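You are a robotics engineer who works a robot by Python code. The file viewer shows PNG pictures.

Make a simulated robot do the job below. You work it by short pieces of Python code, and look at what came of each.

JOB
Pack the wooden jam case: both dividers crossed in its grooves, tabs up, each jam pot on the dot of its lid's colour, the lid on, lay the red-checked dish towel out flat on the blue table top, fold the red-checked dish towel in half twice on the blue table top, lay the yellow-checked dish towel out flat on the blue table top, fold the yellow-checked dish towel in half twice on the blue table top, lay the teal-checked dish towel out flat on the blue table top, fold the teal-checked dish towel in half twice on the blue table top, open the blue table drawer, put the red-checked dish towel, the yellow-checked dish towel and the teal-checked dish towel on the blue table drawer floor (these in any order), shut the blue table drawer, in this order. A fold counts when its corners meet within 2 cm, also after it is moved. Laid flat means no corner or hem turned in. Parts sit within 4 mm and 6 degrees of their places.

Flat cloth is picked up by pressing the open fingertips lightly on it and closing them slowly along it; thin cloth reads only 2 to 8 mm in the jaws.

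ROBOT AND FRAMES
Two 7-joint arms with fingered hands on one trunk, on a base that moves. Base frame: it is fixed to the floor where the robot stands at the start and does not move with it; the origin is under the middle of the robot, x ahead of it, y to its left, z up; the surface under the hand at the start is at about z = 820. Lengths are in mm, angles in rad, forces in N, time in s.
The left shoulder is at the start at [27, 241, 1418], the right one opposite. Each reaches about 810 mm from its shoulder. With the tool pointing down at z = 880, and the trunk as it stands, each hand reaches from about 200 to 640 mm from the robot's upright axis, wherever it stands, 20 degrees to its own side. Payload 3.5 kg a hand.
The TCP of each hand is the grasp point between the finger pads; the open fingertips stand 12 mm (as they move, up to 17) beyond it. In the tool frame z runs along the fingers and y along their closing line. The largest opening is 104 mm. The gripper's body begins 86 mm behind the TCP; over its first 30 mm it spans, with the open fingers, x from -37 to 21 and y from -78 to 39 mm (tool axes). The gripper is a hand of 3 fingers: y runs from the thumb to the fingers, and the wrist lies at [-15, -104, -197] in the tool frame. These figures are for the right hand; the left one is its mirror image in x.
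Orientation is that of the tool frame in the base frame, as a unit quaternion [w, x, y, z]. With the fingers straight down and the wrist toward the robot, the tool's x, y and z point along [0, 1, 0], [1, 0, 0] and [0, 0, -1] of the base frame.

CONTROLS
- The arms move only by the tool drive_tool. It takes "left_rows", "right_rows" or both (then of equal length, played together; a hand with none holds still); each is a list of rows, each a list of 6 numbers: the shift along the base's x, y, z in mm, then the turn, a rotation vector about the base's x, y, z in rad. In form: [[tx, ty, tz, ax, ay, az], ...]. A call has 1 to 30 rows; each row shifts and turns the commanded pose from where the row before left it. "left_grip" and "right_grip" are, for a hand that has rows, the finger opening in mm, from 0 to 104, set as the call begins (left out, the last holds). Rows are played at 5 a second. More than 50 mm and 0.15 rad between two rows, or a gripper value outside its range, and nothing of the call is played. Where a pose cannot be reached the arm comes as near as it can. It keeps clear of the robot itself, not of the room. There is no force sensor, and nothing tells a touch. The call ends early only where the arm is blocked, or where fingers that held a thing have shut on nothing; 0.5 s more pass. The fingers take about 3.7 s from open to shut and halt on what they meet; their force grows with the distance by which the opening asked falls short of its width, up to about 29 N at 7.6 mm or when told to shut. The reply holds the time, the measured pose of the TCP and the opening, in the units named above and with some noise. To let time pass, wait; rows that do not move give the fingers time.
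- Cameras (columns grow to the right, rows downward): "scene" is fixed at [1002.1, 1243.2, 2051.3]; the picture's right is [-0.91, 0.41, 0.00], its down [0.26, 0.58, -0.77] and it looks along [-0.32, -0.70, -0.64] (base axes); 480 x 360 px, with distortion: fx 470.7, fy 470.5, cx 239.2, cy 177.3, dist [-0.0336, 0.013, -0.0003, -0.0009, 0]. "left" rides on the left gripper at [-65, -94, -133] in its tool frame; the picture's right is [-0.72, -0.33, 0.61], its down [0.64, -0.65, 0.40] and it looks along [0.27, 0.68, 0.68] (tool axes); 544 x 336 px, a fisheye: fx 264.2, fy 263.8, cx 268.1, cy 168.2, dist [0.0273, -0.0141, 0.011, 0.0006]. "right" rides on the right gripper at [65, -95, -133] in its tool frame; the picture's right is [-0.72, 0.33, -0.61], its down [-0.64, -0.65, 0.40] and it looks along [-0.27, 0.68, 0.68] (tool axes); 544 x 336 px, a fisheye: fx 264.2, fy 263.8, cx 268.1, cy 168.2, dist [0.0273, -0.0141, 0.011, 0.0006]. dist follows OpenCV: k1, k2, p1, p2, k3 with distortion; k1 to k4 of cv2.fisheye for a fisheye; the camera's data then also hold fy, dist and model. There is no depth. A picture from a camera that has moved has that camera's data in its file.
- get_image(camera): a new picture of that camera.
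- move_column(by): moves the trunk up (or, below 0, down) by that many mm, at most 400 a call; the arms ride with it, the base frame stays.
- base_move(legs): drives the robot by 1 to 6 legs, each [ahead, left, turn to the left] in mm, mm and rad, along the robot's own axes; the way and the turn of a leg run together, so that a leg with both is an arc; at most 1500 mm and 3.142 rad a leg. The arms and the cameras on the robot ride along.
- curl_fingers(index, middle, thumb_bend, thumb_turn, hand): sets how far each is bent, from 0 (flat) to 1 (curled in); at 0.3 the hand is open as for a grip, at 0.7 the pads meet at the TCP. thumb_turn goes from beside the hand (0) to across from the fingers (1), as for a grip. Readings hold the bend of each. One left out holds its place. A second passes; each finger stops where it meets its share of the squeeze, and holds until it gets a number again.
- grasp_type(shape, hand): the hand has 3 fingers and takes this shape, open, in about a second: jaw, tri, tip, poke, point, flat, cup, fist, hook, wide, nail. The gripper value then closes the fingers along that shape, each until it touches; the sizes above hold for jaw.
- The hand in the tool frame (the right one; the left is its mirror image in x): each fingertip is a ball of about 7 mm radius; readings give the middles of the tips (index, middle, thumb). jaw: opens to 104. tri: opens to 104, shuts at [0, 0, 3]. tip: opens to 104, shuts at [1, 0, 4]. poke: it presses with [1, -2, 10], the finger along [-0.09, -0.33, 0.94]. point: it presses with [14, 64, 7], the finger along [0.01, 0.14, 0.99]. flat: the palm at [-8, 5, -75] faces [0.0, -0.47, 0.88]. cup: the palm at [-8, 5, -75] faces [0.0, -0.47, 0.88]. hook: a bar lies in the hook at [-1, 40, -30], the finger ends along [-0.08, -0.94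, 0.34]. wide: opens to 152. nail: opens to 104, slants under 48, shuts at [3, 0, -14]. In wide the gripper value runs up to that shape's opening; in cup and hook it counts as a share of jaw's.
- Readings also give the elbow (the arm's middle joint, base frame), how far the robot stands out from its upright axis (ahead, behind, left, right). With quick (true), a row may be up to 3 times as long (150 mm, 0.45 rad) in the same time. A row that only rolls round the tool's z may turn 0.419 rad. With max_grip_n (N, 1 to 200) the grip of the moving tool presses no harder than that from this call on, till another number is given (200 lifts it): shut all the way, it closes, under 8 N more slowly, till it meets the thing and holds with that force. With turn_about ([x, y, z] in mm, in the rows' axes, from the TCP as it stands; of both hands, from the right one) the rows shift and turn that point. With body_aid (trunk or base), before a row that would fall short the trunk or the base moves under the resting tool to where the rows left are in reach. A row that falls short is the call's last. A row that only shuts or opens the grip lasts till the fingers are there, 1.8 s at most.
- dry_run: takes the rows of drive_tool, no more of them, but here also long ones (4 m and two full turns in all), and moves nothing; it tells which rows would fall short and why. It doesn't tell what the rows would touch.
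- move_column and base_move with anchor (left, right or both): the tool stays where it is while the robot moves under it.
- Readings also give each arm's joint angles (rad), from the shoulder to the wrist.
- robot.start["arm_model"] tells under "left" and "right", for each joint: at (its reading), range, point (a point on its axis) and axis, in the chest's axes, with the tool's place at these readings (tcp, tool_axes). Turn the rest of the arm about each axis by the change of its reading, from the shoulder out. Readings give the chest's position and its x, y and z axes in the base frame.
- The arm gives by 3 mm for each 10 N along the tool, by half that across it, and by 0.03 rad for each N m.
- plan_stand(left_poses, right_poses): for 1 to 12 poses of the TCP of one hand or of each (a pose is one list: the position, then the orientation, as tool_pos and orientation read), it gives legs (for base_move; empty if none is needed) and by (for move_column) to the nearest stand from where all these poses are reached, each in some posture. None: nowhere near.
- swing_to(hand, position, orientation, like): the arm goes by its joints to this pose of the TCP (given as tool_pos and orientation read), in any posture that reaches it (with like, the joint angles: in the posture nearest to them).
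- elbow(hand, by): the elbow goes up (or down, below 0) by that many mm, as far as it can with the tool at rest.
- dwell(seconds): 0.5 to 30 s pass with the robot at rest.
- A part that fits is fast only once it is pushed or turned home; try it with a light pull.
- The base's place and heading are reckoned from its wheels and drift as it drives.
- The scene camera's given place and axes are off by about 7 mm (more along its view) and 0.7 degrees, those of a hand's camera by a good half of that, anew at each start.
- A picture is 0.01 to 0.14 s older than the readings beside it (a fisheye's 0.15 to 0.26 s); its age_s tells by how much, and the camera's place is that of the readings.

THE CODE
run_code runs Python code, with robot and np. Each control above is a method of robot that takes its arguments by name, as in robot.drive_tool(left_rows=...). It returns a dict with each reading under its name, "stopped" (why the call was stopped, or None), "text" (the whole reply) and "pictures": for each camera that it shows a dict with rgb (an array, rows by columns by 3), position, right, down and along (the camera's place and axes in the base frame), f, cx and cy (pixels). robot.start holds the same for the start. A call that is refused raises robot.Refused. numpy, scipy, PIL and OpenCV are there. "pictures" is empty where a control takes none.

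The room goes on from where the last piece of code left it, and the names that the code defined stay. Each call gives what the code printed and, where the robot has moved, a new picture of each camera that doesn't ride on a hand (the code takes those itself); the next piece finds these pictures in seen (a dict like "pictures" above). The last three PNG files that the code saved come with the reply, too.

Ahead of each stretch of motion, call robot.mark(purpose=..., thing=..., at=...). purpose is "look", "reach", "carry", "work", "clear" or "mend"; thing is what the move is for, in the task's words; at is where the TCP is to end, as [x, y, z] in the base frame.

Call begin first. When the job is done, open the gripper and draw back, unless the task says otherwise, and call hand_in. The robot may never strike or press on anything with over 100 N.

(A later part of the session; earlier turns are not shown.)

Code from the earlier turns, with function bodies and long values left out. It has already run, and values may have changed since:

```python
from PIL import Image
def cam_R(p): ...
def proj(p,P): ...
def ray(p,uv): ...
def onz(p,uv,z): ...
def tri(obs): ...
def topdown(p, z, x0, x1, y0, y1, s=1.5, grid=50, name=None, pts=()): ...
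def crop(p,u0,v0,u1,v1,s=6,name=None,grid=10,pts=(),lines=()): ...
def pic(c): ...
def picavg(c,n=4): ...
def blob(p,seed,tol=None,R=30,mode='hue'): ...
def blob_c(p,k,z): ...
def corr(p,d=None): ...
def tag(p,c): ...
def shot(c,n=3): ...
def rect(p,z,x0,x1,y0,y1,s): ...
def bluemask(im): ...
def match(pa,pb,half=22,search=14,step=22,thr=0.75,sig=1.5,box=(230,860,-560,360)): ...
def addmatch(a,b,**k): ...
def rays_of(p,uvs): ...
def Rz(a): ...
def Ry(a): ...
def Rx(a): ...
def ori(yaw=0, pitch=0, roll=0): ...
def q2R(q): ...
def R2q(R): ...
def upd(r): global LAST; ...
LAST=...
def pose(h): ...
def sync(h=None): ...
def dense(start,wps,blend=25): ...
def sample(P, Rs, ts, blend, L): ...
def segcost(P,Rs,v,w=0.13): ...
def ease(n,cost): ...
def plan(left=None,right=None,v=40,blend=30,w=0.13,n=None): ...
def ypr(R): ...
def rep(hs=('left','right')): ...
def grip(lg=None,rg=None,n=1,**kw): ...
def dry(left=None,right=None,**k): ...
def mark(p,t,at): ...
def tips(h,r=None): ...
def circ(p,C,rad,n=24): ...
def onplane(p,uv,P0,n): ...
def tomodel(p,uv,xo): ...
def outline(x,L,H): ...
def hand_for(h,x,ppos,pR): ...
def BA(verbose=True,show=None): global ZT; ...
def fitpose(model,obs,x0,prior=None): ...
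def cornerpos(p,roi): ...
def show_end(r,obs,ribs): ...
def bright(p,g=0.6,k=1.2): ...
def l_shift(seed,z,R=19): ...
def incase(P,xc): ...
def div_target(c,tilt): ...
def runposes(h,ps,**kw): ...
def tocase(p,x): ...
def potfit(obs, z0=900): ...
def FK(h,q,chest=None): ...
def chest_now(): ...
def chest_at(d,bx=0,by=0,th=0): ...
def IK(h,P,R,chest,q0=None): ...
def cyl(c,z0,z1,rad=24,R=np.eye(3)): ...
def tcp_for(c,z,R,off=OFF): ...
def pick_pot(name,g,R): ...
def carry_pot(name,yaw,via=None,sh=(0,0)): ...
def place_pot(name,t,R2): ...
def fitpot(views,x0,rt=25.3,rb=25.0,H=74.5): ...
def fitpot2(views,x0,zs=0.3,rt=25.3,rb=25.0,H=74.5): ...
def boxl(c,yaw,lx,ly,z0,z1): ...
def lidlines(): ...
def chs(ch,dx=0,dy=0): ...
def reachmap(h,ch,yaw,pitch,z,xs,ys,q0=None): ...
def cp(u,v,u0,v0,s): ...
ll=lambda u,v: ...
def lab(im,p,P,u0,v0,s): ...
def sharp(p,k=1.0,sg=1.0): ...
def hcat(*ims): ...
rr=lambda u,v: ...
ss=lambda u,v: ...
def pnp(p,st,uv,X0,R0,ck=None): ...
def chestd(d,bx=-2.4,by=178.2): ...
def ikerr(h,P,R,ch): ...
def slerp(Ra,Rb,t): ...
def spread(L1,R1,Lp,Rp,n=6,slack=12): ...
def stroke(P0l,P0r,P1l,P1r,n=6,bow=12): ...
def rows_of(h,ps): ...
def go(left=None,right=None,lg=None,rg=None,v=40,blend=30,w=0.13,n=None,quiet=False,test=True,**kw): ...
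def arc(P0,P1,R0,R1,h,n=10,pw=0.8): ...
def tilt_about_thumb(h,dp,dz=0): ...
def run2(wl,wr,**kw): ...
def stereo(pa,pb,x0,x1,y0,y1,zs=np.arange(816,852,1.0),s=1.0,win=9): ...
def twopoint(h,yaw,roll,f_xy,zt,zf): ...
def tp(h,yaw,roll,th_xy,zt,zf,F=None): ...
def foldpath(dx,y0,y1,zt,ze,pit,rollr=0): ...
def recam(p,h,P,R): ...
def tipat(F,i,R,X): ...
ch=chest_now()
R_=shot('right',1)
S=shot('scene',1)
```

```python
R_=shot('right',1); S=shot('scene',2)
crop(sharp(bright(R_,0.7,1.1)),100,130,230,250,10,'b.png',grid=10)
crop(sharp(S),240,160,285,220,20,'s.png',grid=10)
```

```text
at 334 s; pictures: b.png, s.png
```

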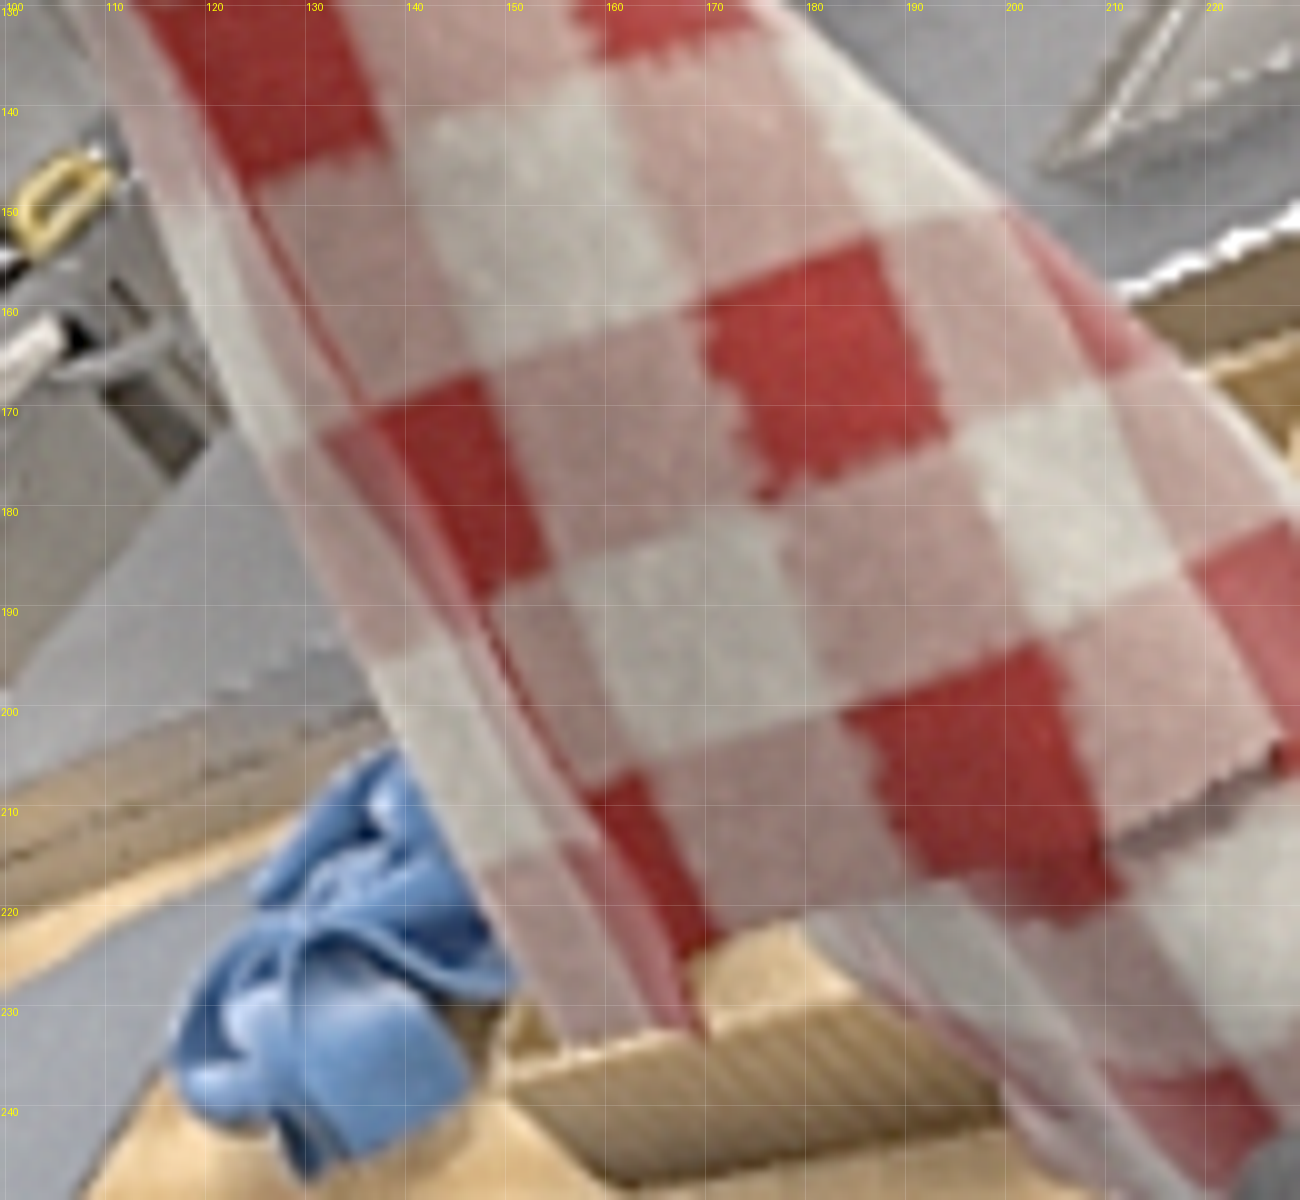

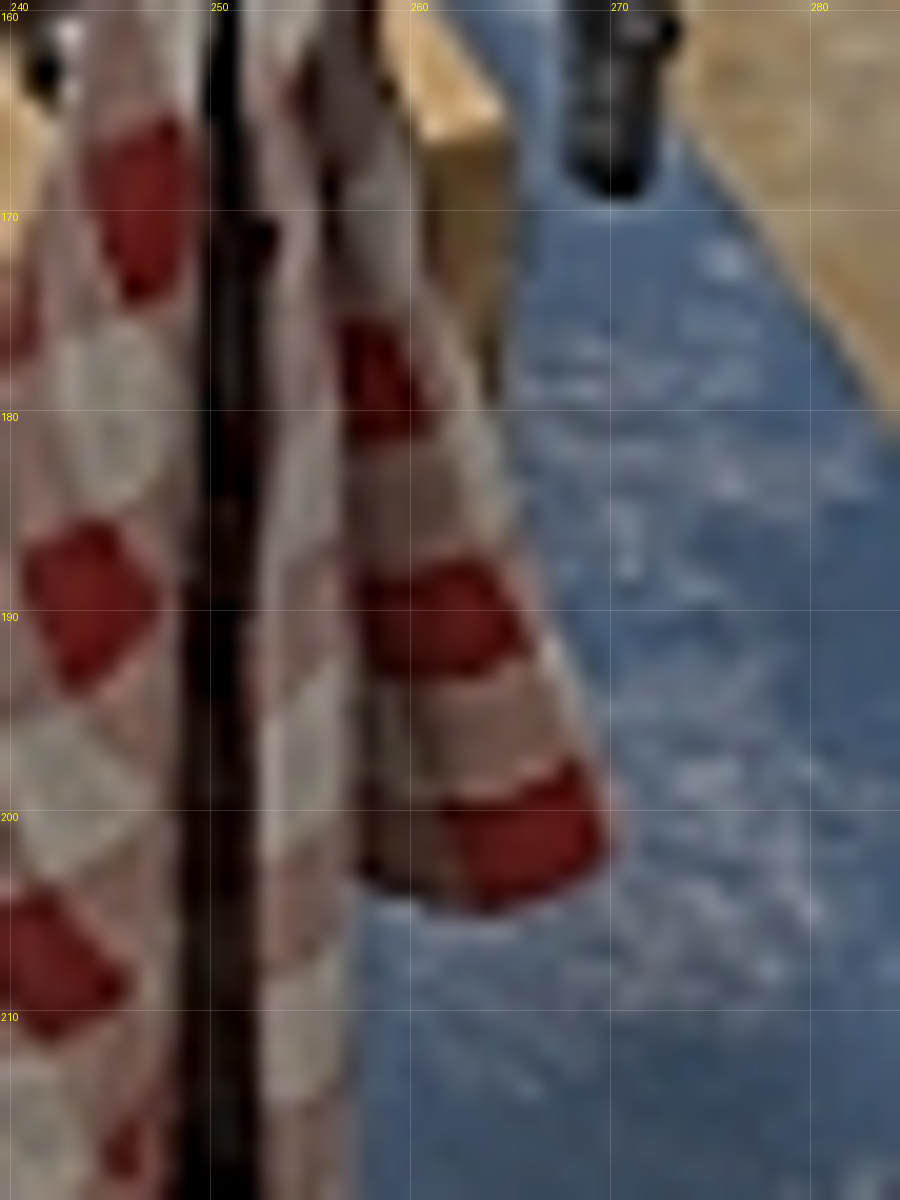

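```python
A,r=tri([(R_,(155.5,234)),(S,(270.3,201.8))]); print(A,r)
B,r=tri([(R_,(172,223.5)),(S,(263,205.3))]); print(B,r,np.linalg.norm(A-B))
A2,r=tri([(R_,(147,216.5)),(S,(268.5,197.5))]); print(A2,r)
A3,r=tri([(R_,(136,195.5)),(S,(266,192.5))]); print(A3,r)
A4,r=tri([(R_,(126,174.5)),(S,(263.7,187))]); print(A4,r)
o=np.array(R_['position'])
for uv,ref,d in (((170,233.5),A,33),((165,232.5),A,24),((155.5,214),A2,24)):
    v=ray(R_,uv); t0=(ref-o)@v; h=np.linalg.norm(o+v*t0-ref); X=o+v*(t0-np.sqrt(d*d-h*h)); print(uv,X.round(1),proj(S,X).round(1))
print(o)
```

```text
[ 449.4  289.6 1016.1] [[0.7, -0.9], [0.4, 0.1]]
[ 473.4  284.6 1005.7] [[0.5, -0.6], [0.3, 0.1]] 26.6300582049683
[ 456.7  288.  1036.6] [[0.4, -0.5], [0.2, 0.0]]
[ 466.1  287.6 1061.2] [[0.6, -0.8], [0.3, 0.1]]
[ 473.9  285.4 1085.3] [[0.7, -1.0], [0.4, 0.1]]
(170, 233.5) [ 439.2  258.3 1018.1] [269.1 194.6]
(165, 232.5) [ 442.   266.9 1019. ] [269.5 196.3]
(155.5, 214) [ 449.3  265.4 1039.8] [267.6 191.9]
[ 286.12709578   57.45801642 1137.78384461]
at 334 s; pictures: none, as the robot has not moved
```

```python
Rg=ori(-17,-5,74); T=np.array([448,268,1033.])
mark('reach','red-checked dish towel',T)
go(right=[(T-Rg[:,2]*42,Rg)],v=22)
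R_=shot('right',1); S=shot('scene',2)
crop(sharp(bright(R_,0.7,1.1)),130,110,330,290,7,'b.png',grid=10,pts=[T,[440,258,1018],A])
crop(sharp(S),240,160,295,220,18,'s.png',grid=10,pts=[T,A])
```

```text
t 335.2 rows 6 stopped None
right [ 436.2  228.1 1045.1] [-17.1  -4.7  73.6] w 50.0 err [-1.  -1.   0.6] [-0.4 -0.2 -0.1] q [0.21, 0.2, -0.67, 2.22, 0.03, -0.89, 1.68] elb [111.0, -104.0, 961.0]
at 335 s; pictures: scene, b.png, s.png
```

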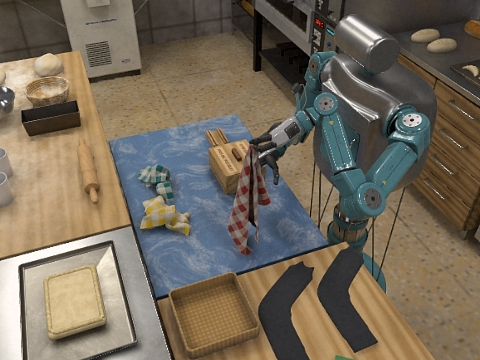

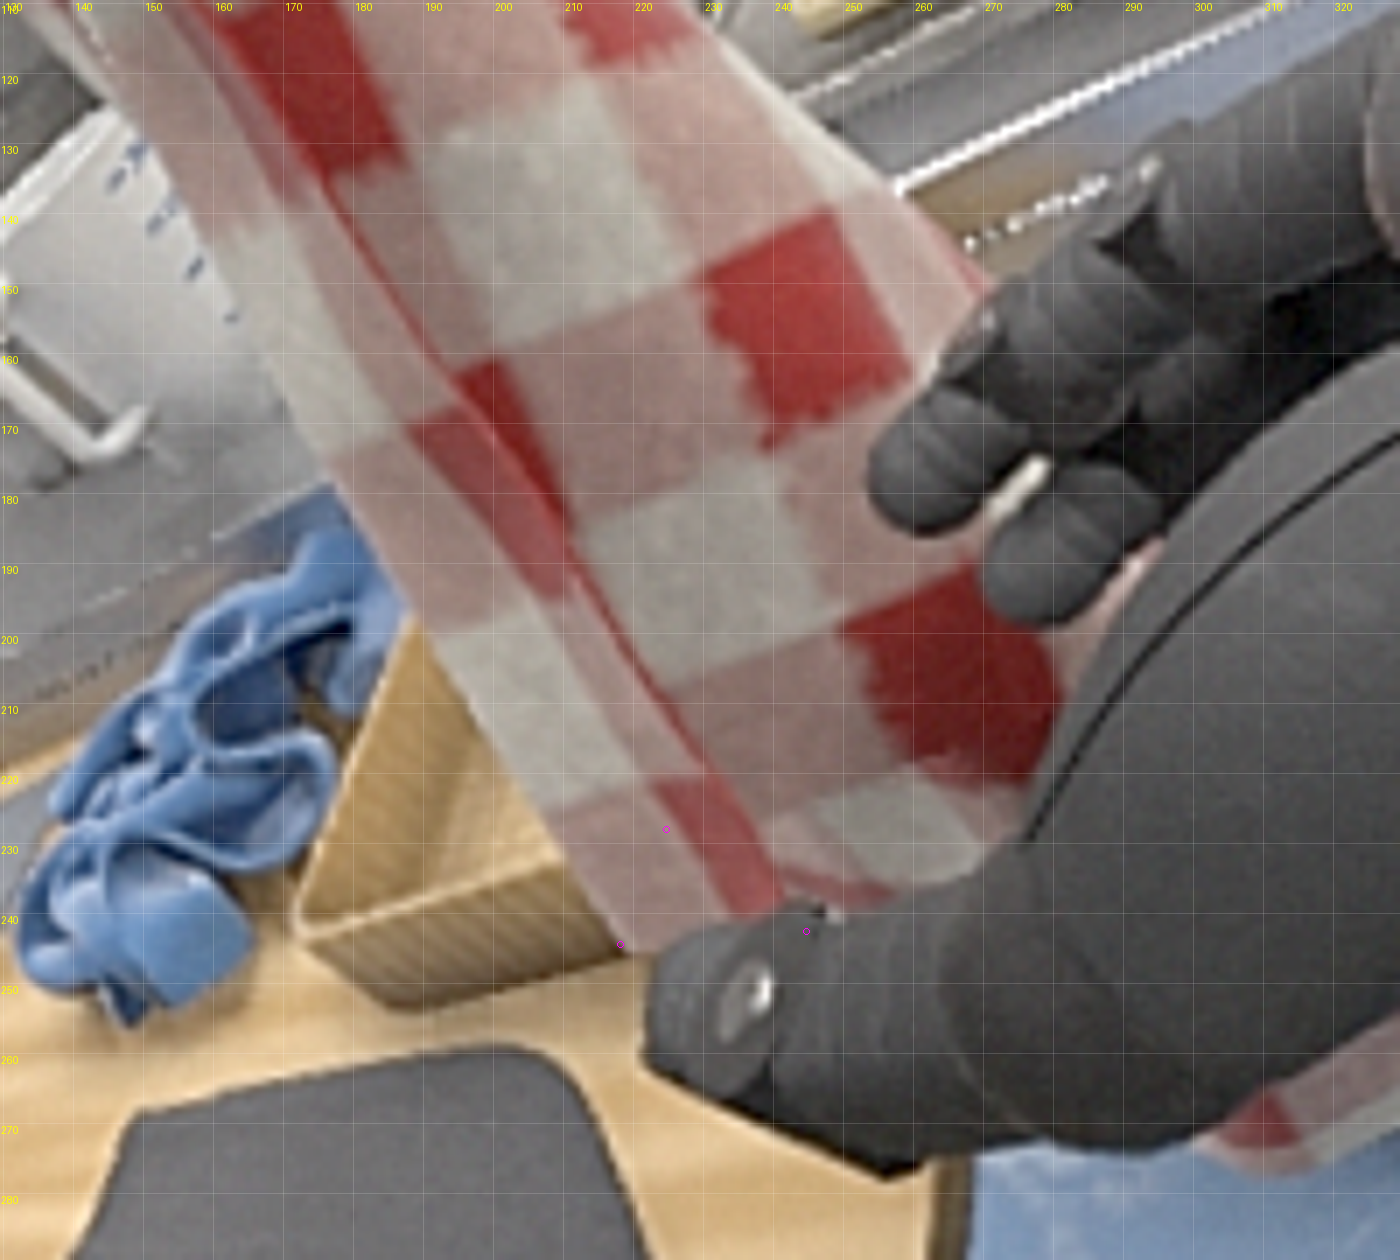

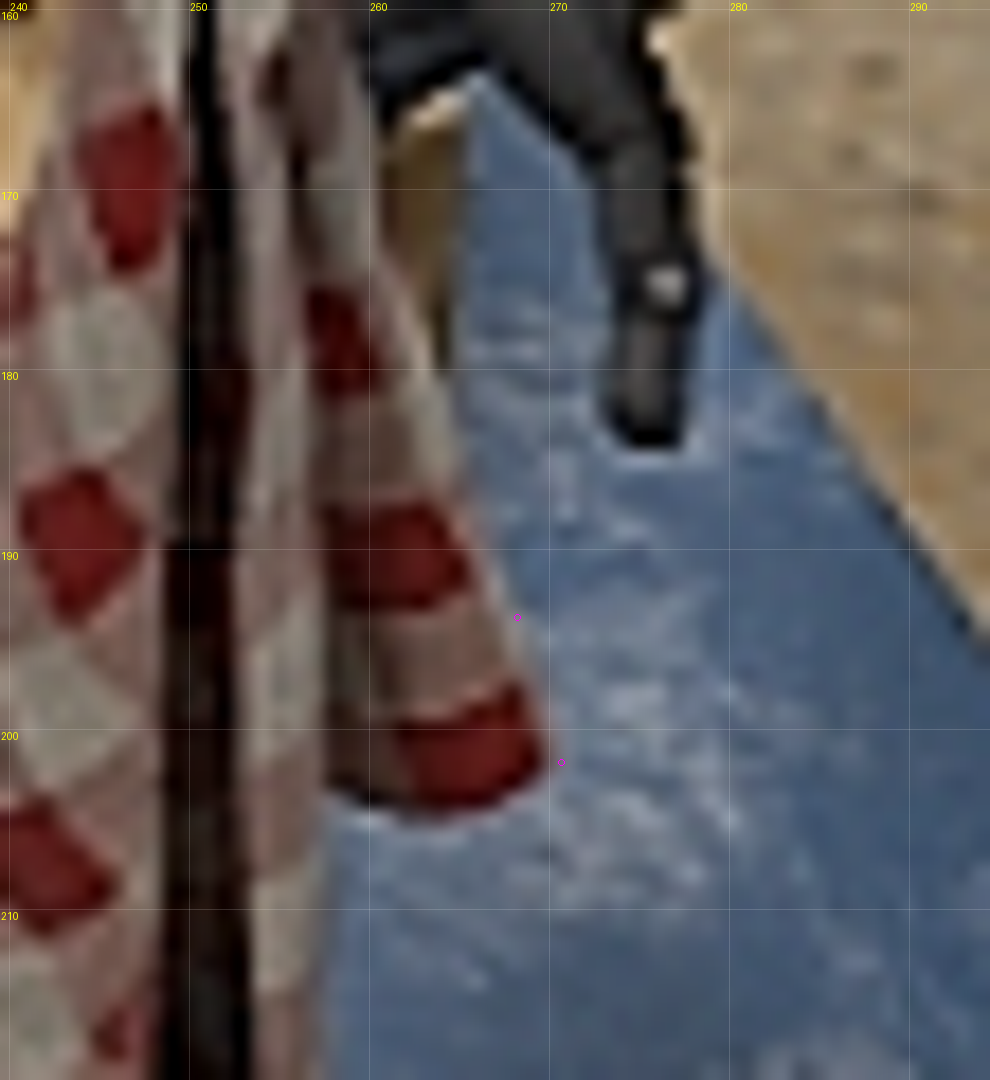

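```python
go(right=[(T+[2,1,1],Rg)],v=14)
R0_=shot('right',1)
grip(rg=0,n=1,max_grip_n=26)
R_=shot('right',1); S=shot('scene',2)
hcat(crop(sharp(bright(R0_,0.7,1.1)),150,130,330,290,4,grid=0),crop(sharp(bright(R_,0.7,1.1)),150,130,330,290,4,grid=0)).save('b.png')
crop(sharp(S),240,160,295,220,18,'s.png',grid=0)
print(LAST['right_fingertips'],LAST['right_gripper_width'])
```

```text
t 336.6 rows 5 stopped None
right [ 449.3  268.4 1034.8] [-17.1  -4.7  73.6] w 50.0 err [-0.7 -0.6  0.8] [-0.4 -0.2 -0.1] q [0.32, 0.16, -0.8, 2.07, -0.09, -0.86, 1.83] elb [140.0, -88.0, 967.0]
t 339.5 stopped None [('right', 0.0, [449.1, 268.1, 1034.6])]
[[4.9, 2.8, 2.9], [-11.7, 1.6, 3.2], [-0.4, -6.1, 3.1]] 0.0
at 340 s; pictures: scene, b.png, s.png
```

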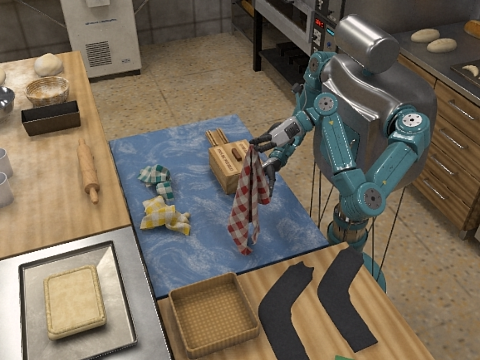

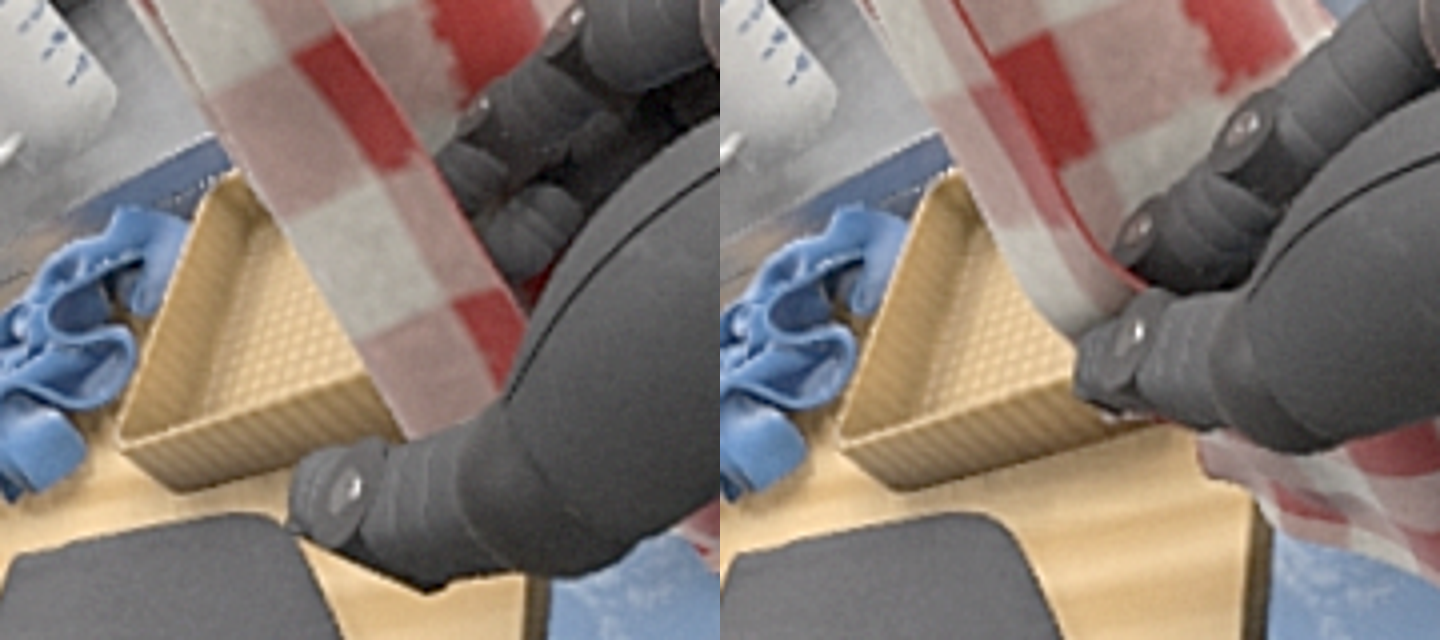

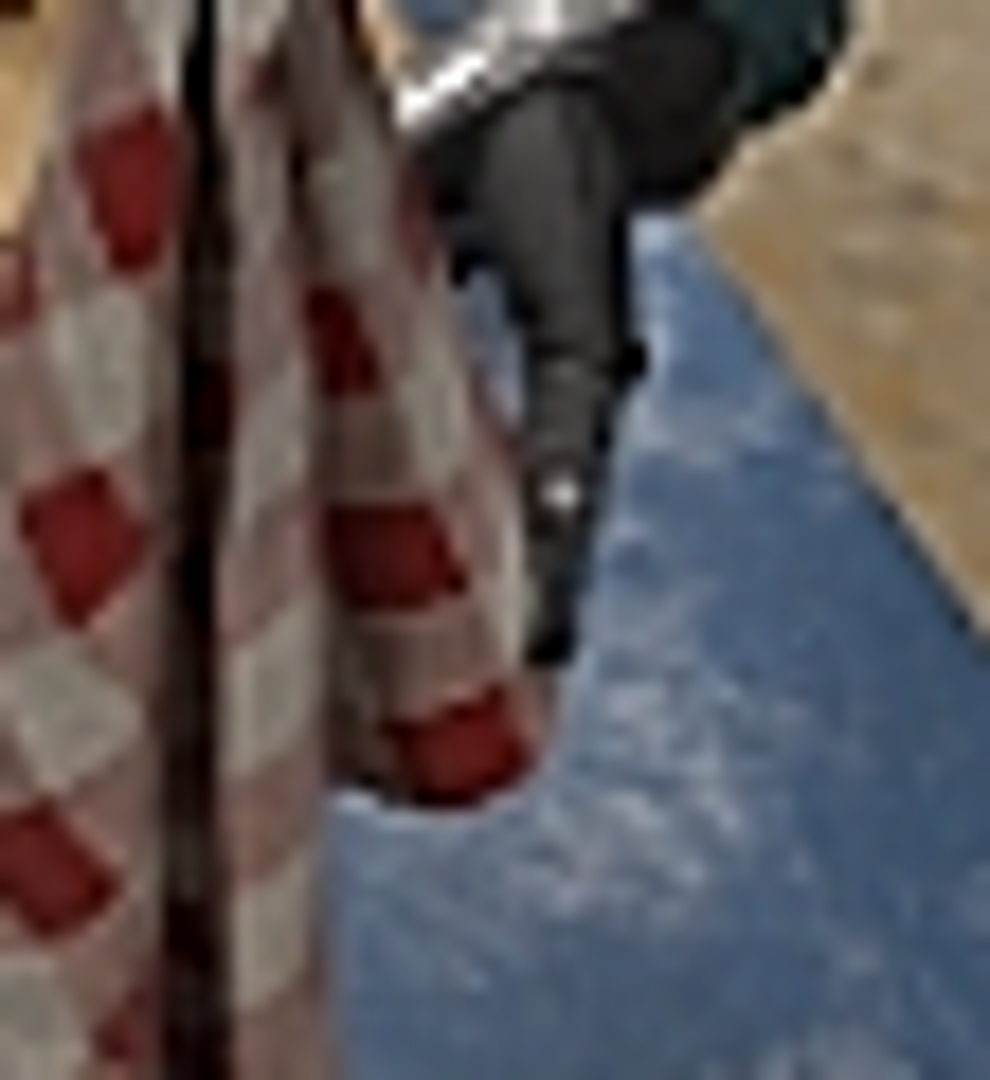

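```python
RL0=ori(-18,8,-40); RR0=ori(12,8,36)
L1=np.array([420,340,1240.]); R1=np.array([412,90,1240.])
wl,wr=spread(L1,R1,RL0,RR0)
print([ (a[0].round(0).tolist(),b[0].round(0).tolist()) for a,b in zip(wl,wr)])
RLm=ori(-25,5,-30); RRm=ori(20,5,28); RLe=ori(-42,14,-8); RRe=ori(32,20,18)
wl2=[(L1+[235,0,-222],RLm),(L1+[130,0,-290],slerp(RLm,RLe,.5)),(L1+[40,0,-398],RLe)]
wr2=[(R1+[235,0,-222],RRm),(R1+[130,0,-290],slerp(RRm,RRe,.5)),(R1+[40,0,-398],RRe)]
dry(left=wl+wl2,right=wr+wr2,v=48,w=0.14)
```

```text
[([498.0, 299.0, 1270.0], [440.0, 230.0, 1056.0]), ([485.0, 315.0, 1273.0], [432.0, 194.0, 1084.0]), ([471.0, 328.0, 1271.0], [425.0, 162.0, 1117.0]), ([455.0, 337.0, 1264.0], [420.0, 133.0, 1154.0]), ([438.0, 342.0, 1254.0], [415.0, 108.0, 1195.0]), ([420.0, 340.0, 1240.0], [412.0, 90.0, 1240.0])]
22 every row is in reach
left fingertips at the last pose, as now bent (base frame): [[455.0, 335.0, 841.0], [464.0, 350.0, 839.0], [458.0, 344.0, 840.0]]
right fingertips at the last pose, as now bent (base frame): [[450.0, 97.0, 842.0], [459.0, 83.0, 837.0], [447.0, 88.0, 838.0]]
at 342 s; pictures: scene
```

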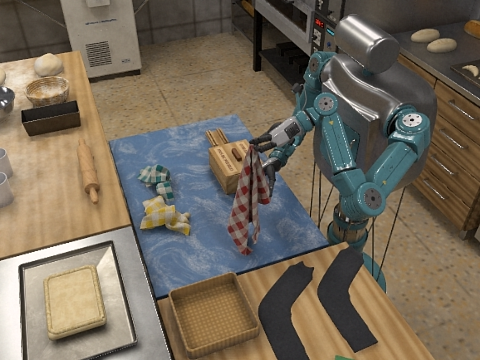

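```python
L1=np.array([388,340,1242.]); R1=np.array([378,90,1242.])
wl,wr=spread(L1,R1,RL0,RR0)
mark('mend','red-checked dish towel',R1)
go(left=wl,right=wr,v=30,w=0.12,blend=10)
upd(robot.dwell(seconds=1.0))
L=shot('left',1); R_=shot('right',1); S=shot('scene',1)
Image.fromarray(sharp(bright(L,0.7,1.1))['rgb']).resize((1088,672),Image.BICUBIC).save('a.png')
Image.fromarray(sharp(bright(R_,0.7,1.1))['rgb']).resize((1088,672),Image.BICUBIC).save('b.png')
crop(sharp(S),200,60,360,260,6,'s.png',grid=0)
```

```text
t 344.3 rows 12 stopped None
left [ 385.7  339.  1242.5] [-18.1   8.1 -40.4] w 0.0 err [-2.3 -1.   0.5] [-0.4  0.  -0.1] q [0.96, 0.99, -0.23, 2.27, 1.64, -1.33, 0.94] elb [198.0, 669.0, 1167.0]
right [ 376.1   89.9 1242.5] [12.   8.2 35.9] w 0.0 err [-1.9 -0.1  0.5] [-0.1 -0.2 -0. ] q [1.21, 0.77, -0.47, 2.42, 1.32, -1.53, 1.35] elb [268.0, -260.0, 1181.0]
at 346 s; pictures: scene, a.png, b.png, s.png
```

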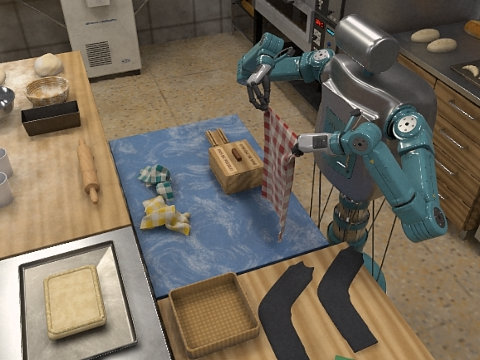

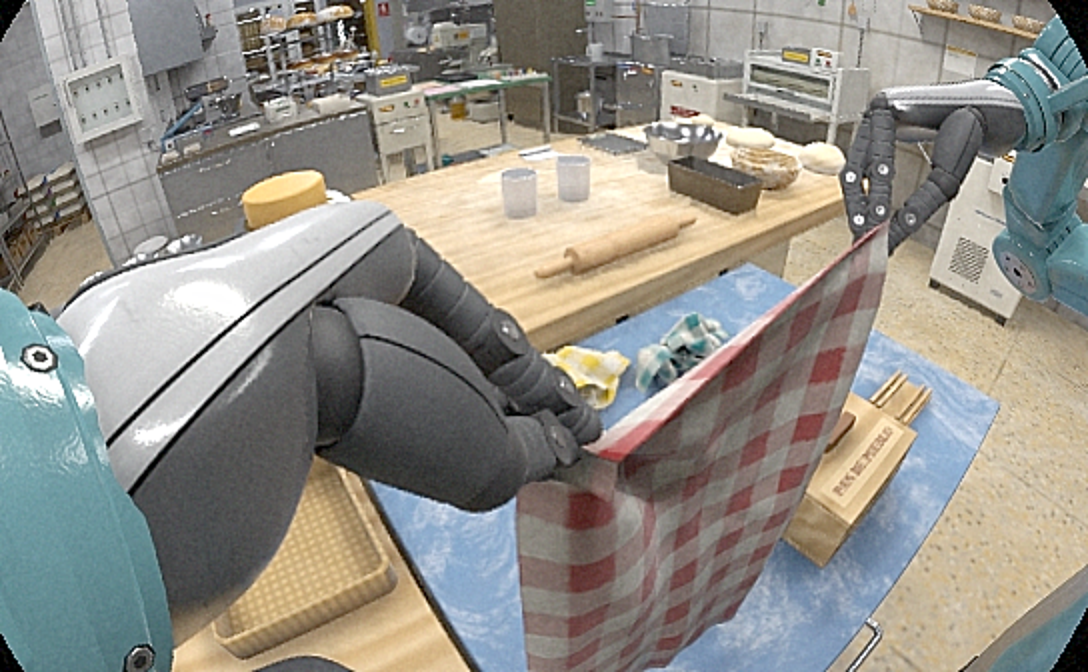

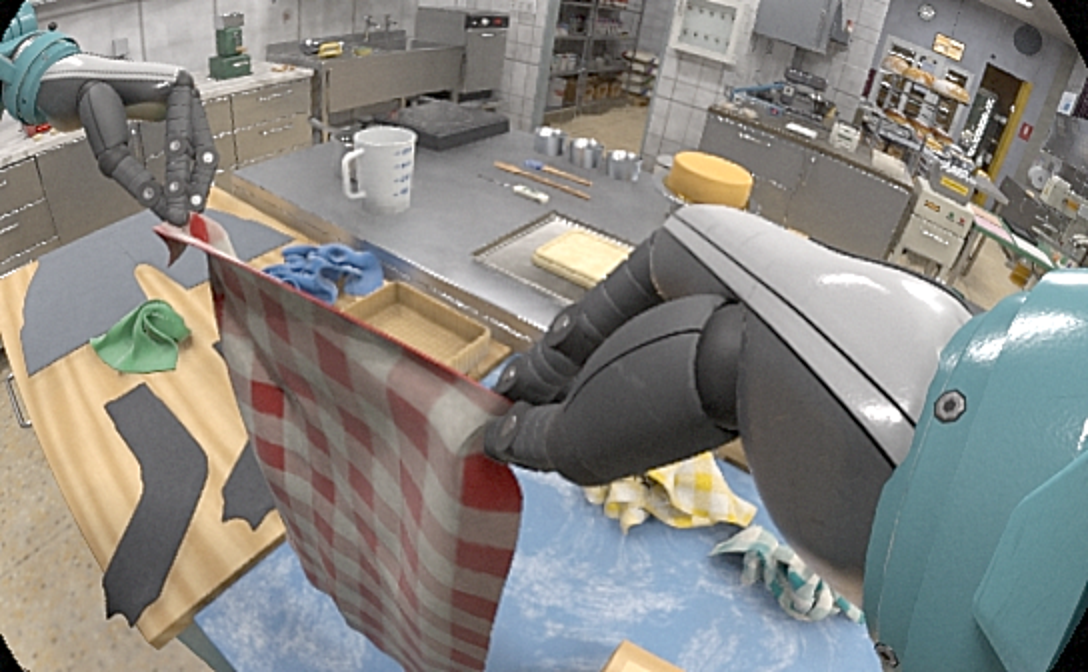

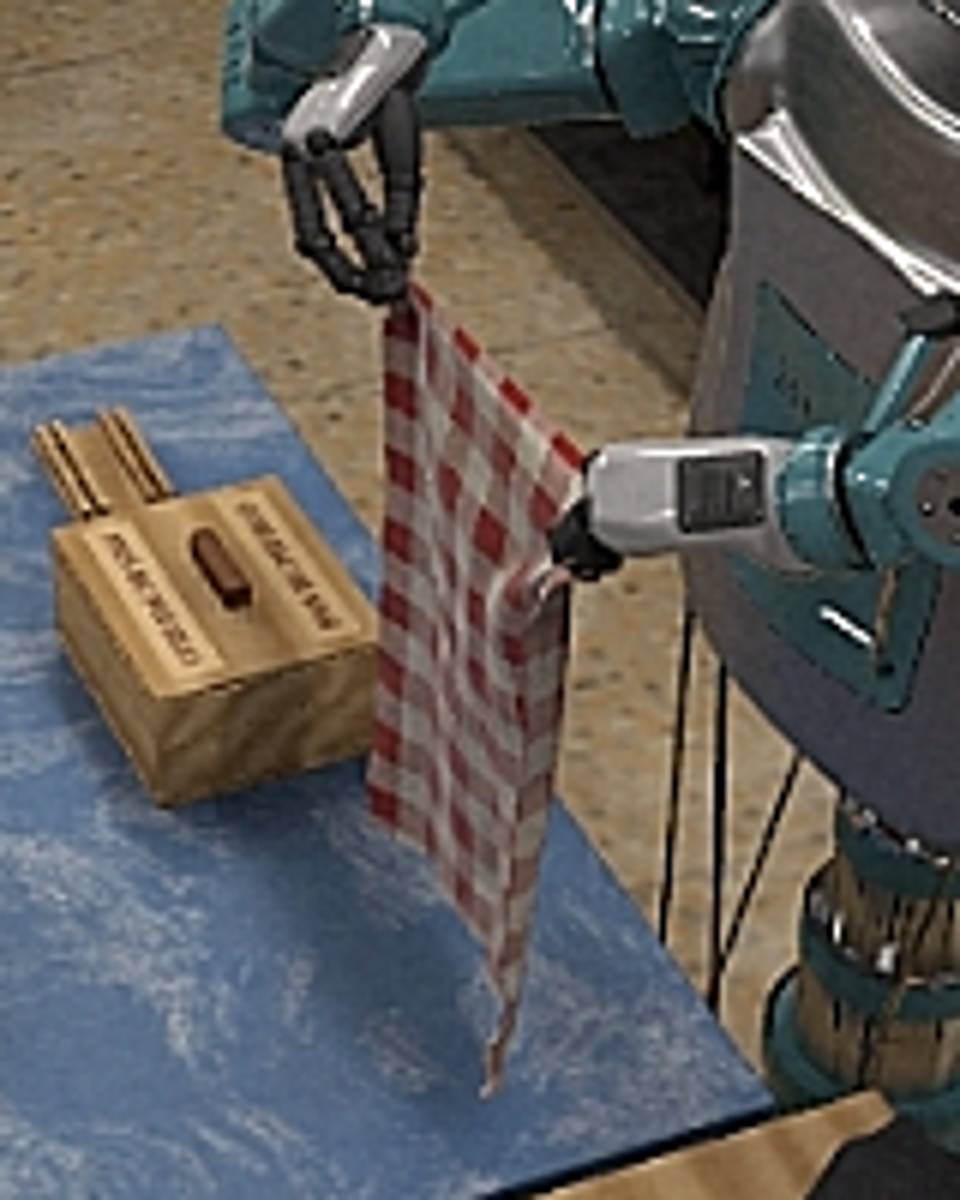

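```python
print(onz(S,cp(490,1097,200,60,6),835),onz(S,cp(372,815,200,60,6),835))
wl=[(L1+[22,0,-22],RL0),(L1+[135,-2,-110],slerp(RL0,RLm,.5)),(L1+[240,-7,-222],RLm)]
wr=[(R1+[22,0,-22],RR0),(R1+[135,-2,-110],slerp(RR0,RRm,.5)),(R1+[240,-7,-222],RRm)]
mark('work','red-checked dish towel',wr[-1][0])
go(left=wl,right=wr,v=25,blend=25)
L=shot('left',2); R_=shot('right',2); S=shot('scene',2)
hcat(topdown(sharp(bright(L,0.8,1.05)),820,350,700,20,400,2,grid=50),topdown(sharp(bright(R_,0.8,1.05)),820,350,700,20,400,2,grid=50)).save('td.png')
Image.fromarray(sharp(bright(L,0.7,1.1))['rgb']).resize((1088,672),Image.BICUBIC).save('a.png')
crop(sharp(S),160,100,330,280,7,'s.png',grid=0)
```

```text
[414.5716803  318.69720242 835.        ] [368.02574734  73.62246728 835.        ]
t 349.9 rows 15 stopped None
left [ 626.5  332.9 1020.3] [-25.    4.9 -30.3] w 0.0 err [-1.5 -0.1  0.3] [-0.2  0.2  0. ] q [1.09, 0.45, -0.62, 1.08, 1.37, -1.16, -0.06] elb [297.0, 537.0, 1123.0]
right [ 616.7   82.8 1020.9] [20.2  5.2 28. ] w 0.0 err [-1.3 -0.2  0.9] [ 0.  -0.2  0.2] q [1.06, 0.45, -0.74, 1.31, 1.18, -1.05, 0.28] elb [295.0, -174.0, 1114.0]
at 350 s; pictures: scene, td.png, a.png, s.png
```

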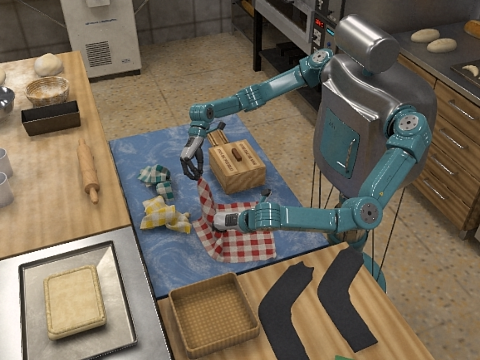

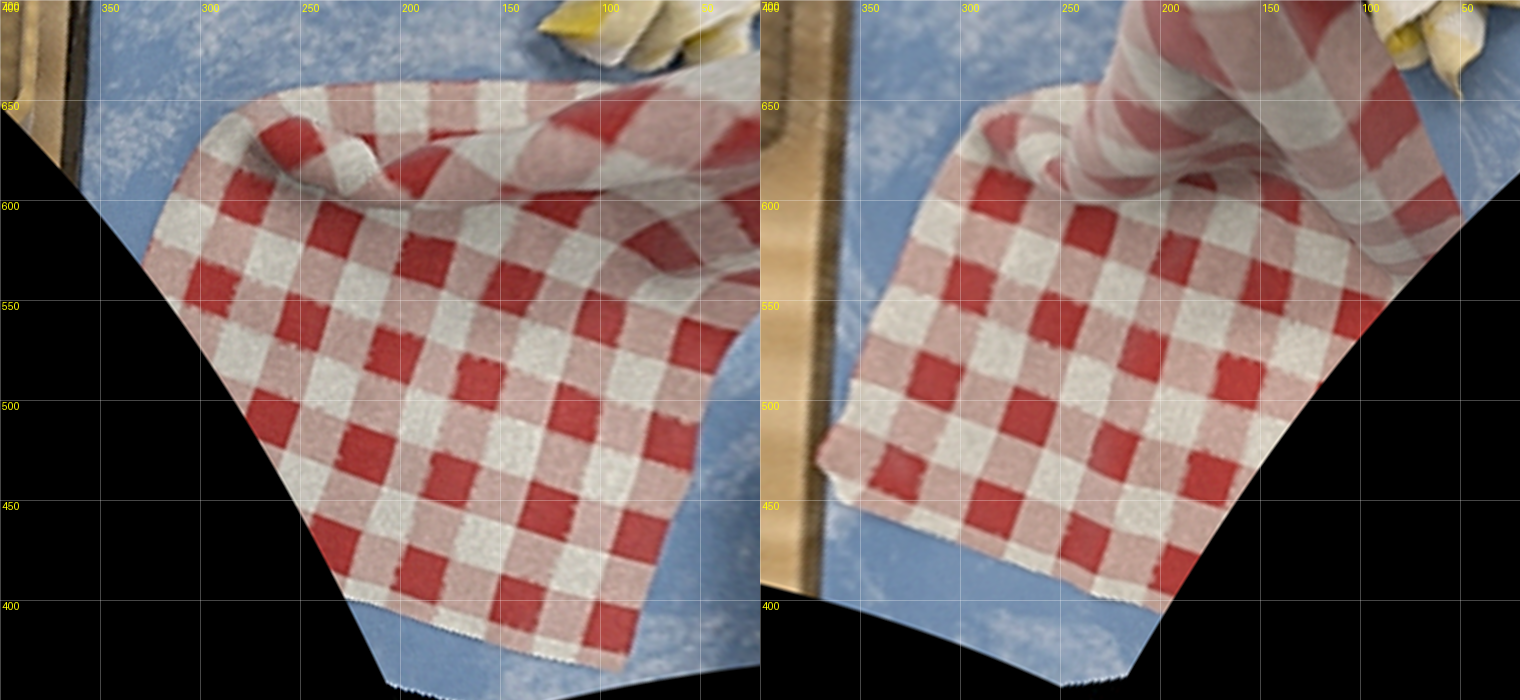

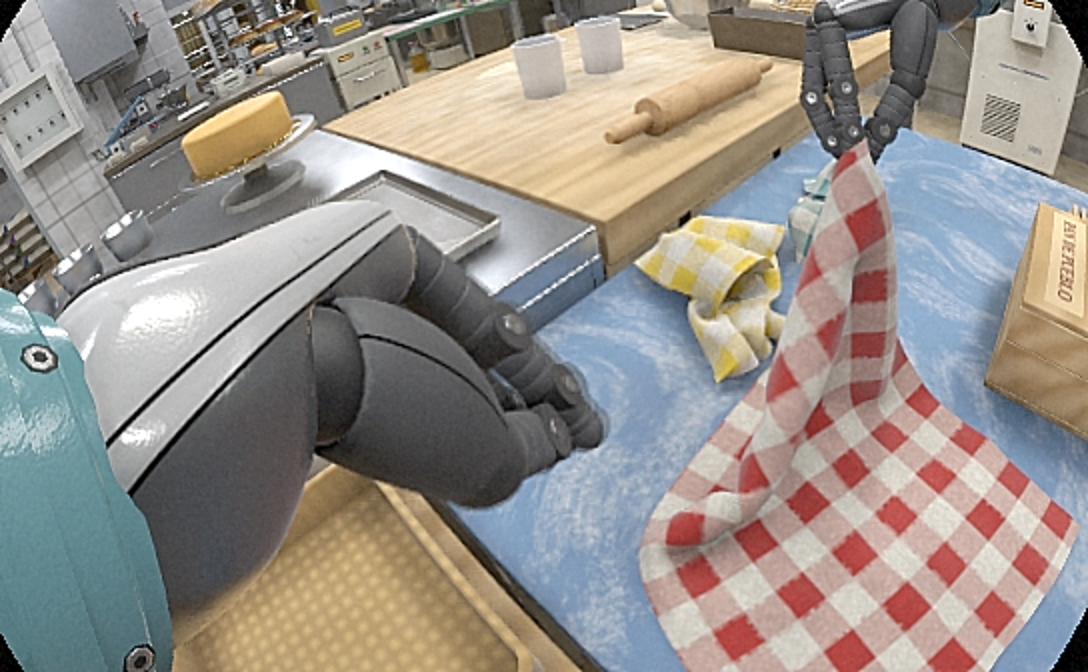

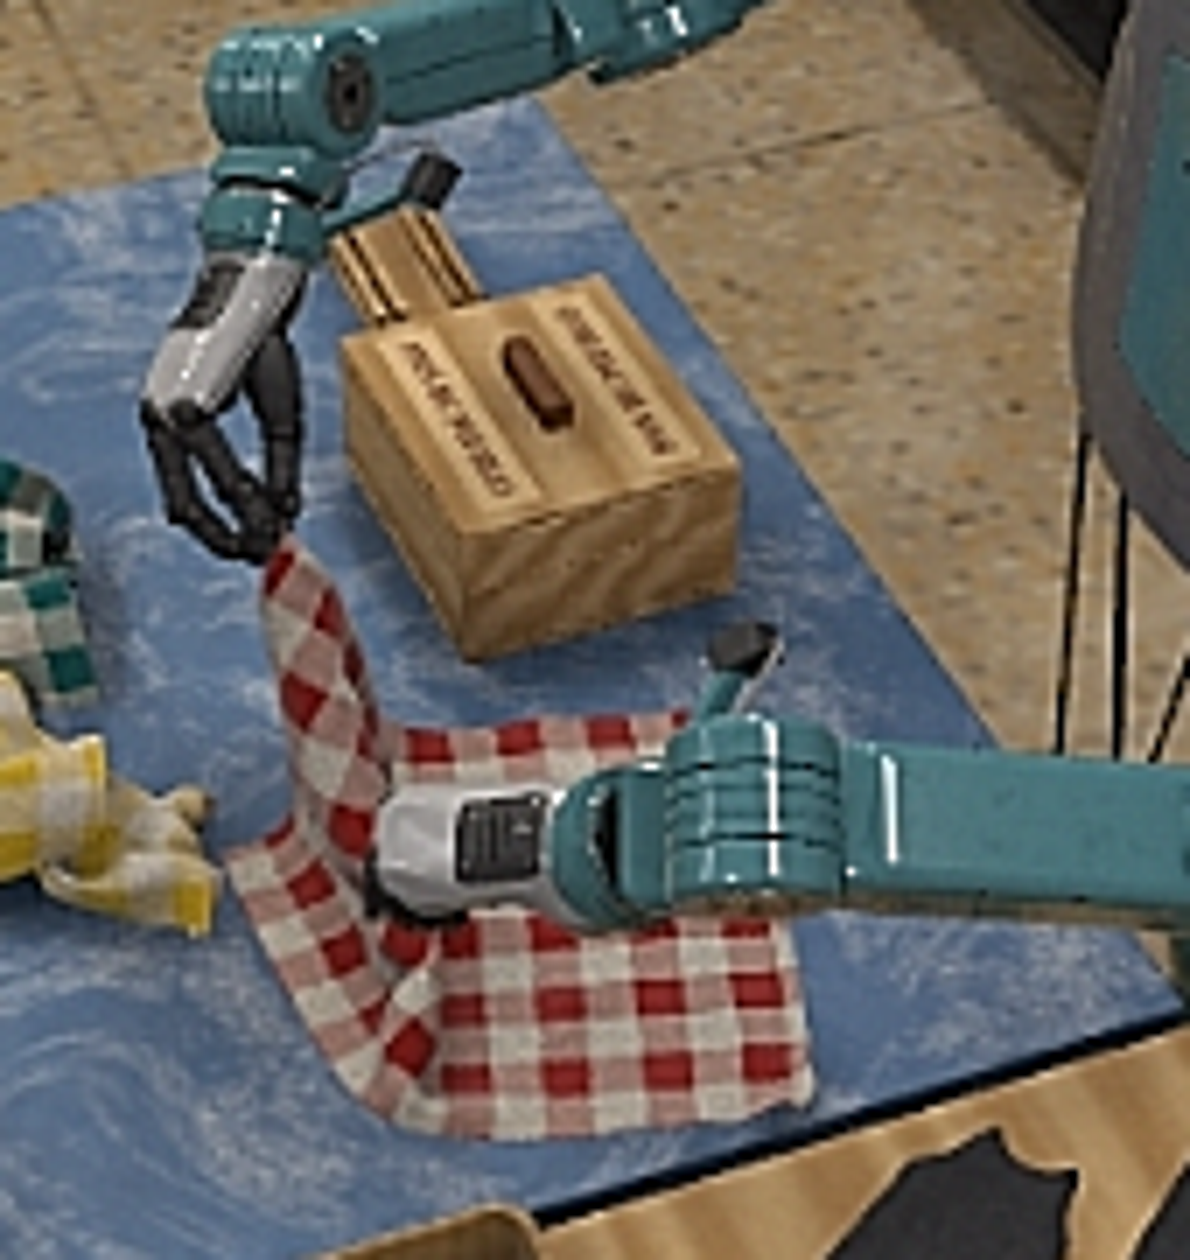

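```python
PH=np.array([520,125,1262.])
mark('mend','red-checked dish towel',PH)
go(left=[(np.array([530,370,1050.]),ori(-15,3,-50)),(np.array([425,330,1040.]),ori(0,0,-68))],right=[(np.array([570,105,1150.]),ori(10,4,35)),(PH,ori(0,0,45))],lg=50,v=28,w=0.1)
upd(robot.dwell(seconds=1.5))
L=shot('left',1); R_=shot('right',1); S=shot('scene',1)
Image.fromarray(sharp(bright(L,0.7,1.1))['rgb']).resize((1632,1008),Image.BICUBIC).save('a.png')
Image.fromarray(sharp(bright(R_,0.7,1.1))['rgb']).resize((1088,672),Image.BICUBIC).save('b.png')
crop(sharp(S),170,60,330,260,6,'s.png',grid=0)
```

```text
t 353.2 rows 11 stopped None
left [ 423.1  330.8 1041.7] [  0.3   0.1 -68.2] w 50.2 err [-1.9  0.8  1.7] [-0.2 -0.1  0.3] q [0.06, 0.84, -0.16, 2.16, 1.41, -0.64, 0.76] elb [71.0, 642.0, 1050.0]
right [ 519.   124.  1262.2] [-0.1  0.1 44.9] w 0.0 err [-1.  -1.   0.2] [-0.1 -0.1 -0.1] q [1.31, 0.5, -0.6, 1.88, 1.1, -1.5, 1.31] elb [317.0, -189.0, 1185.0]
at 355 s; pictures: scene, a.png, b.png, s.png
```

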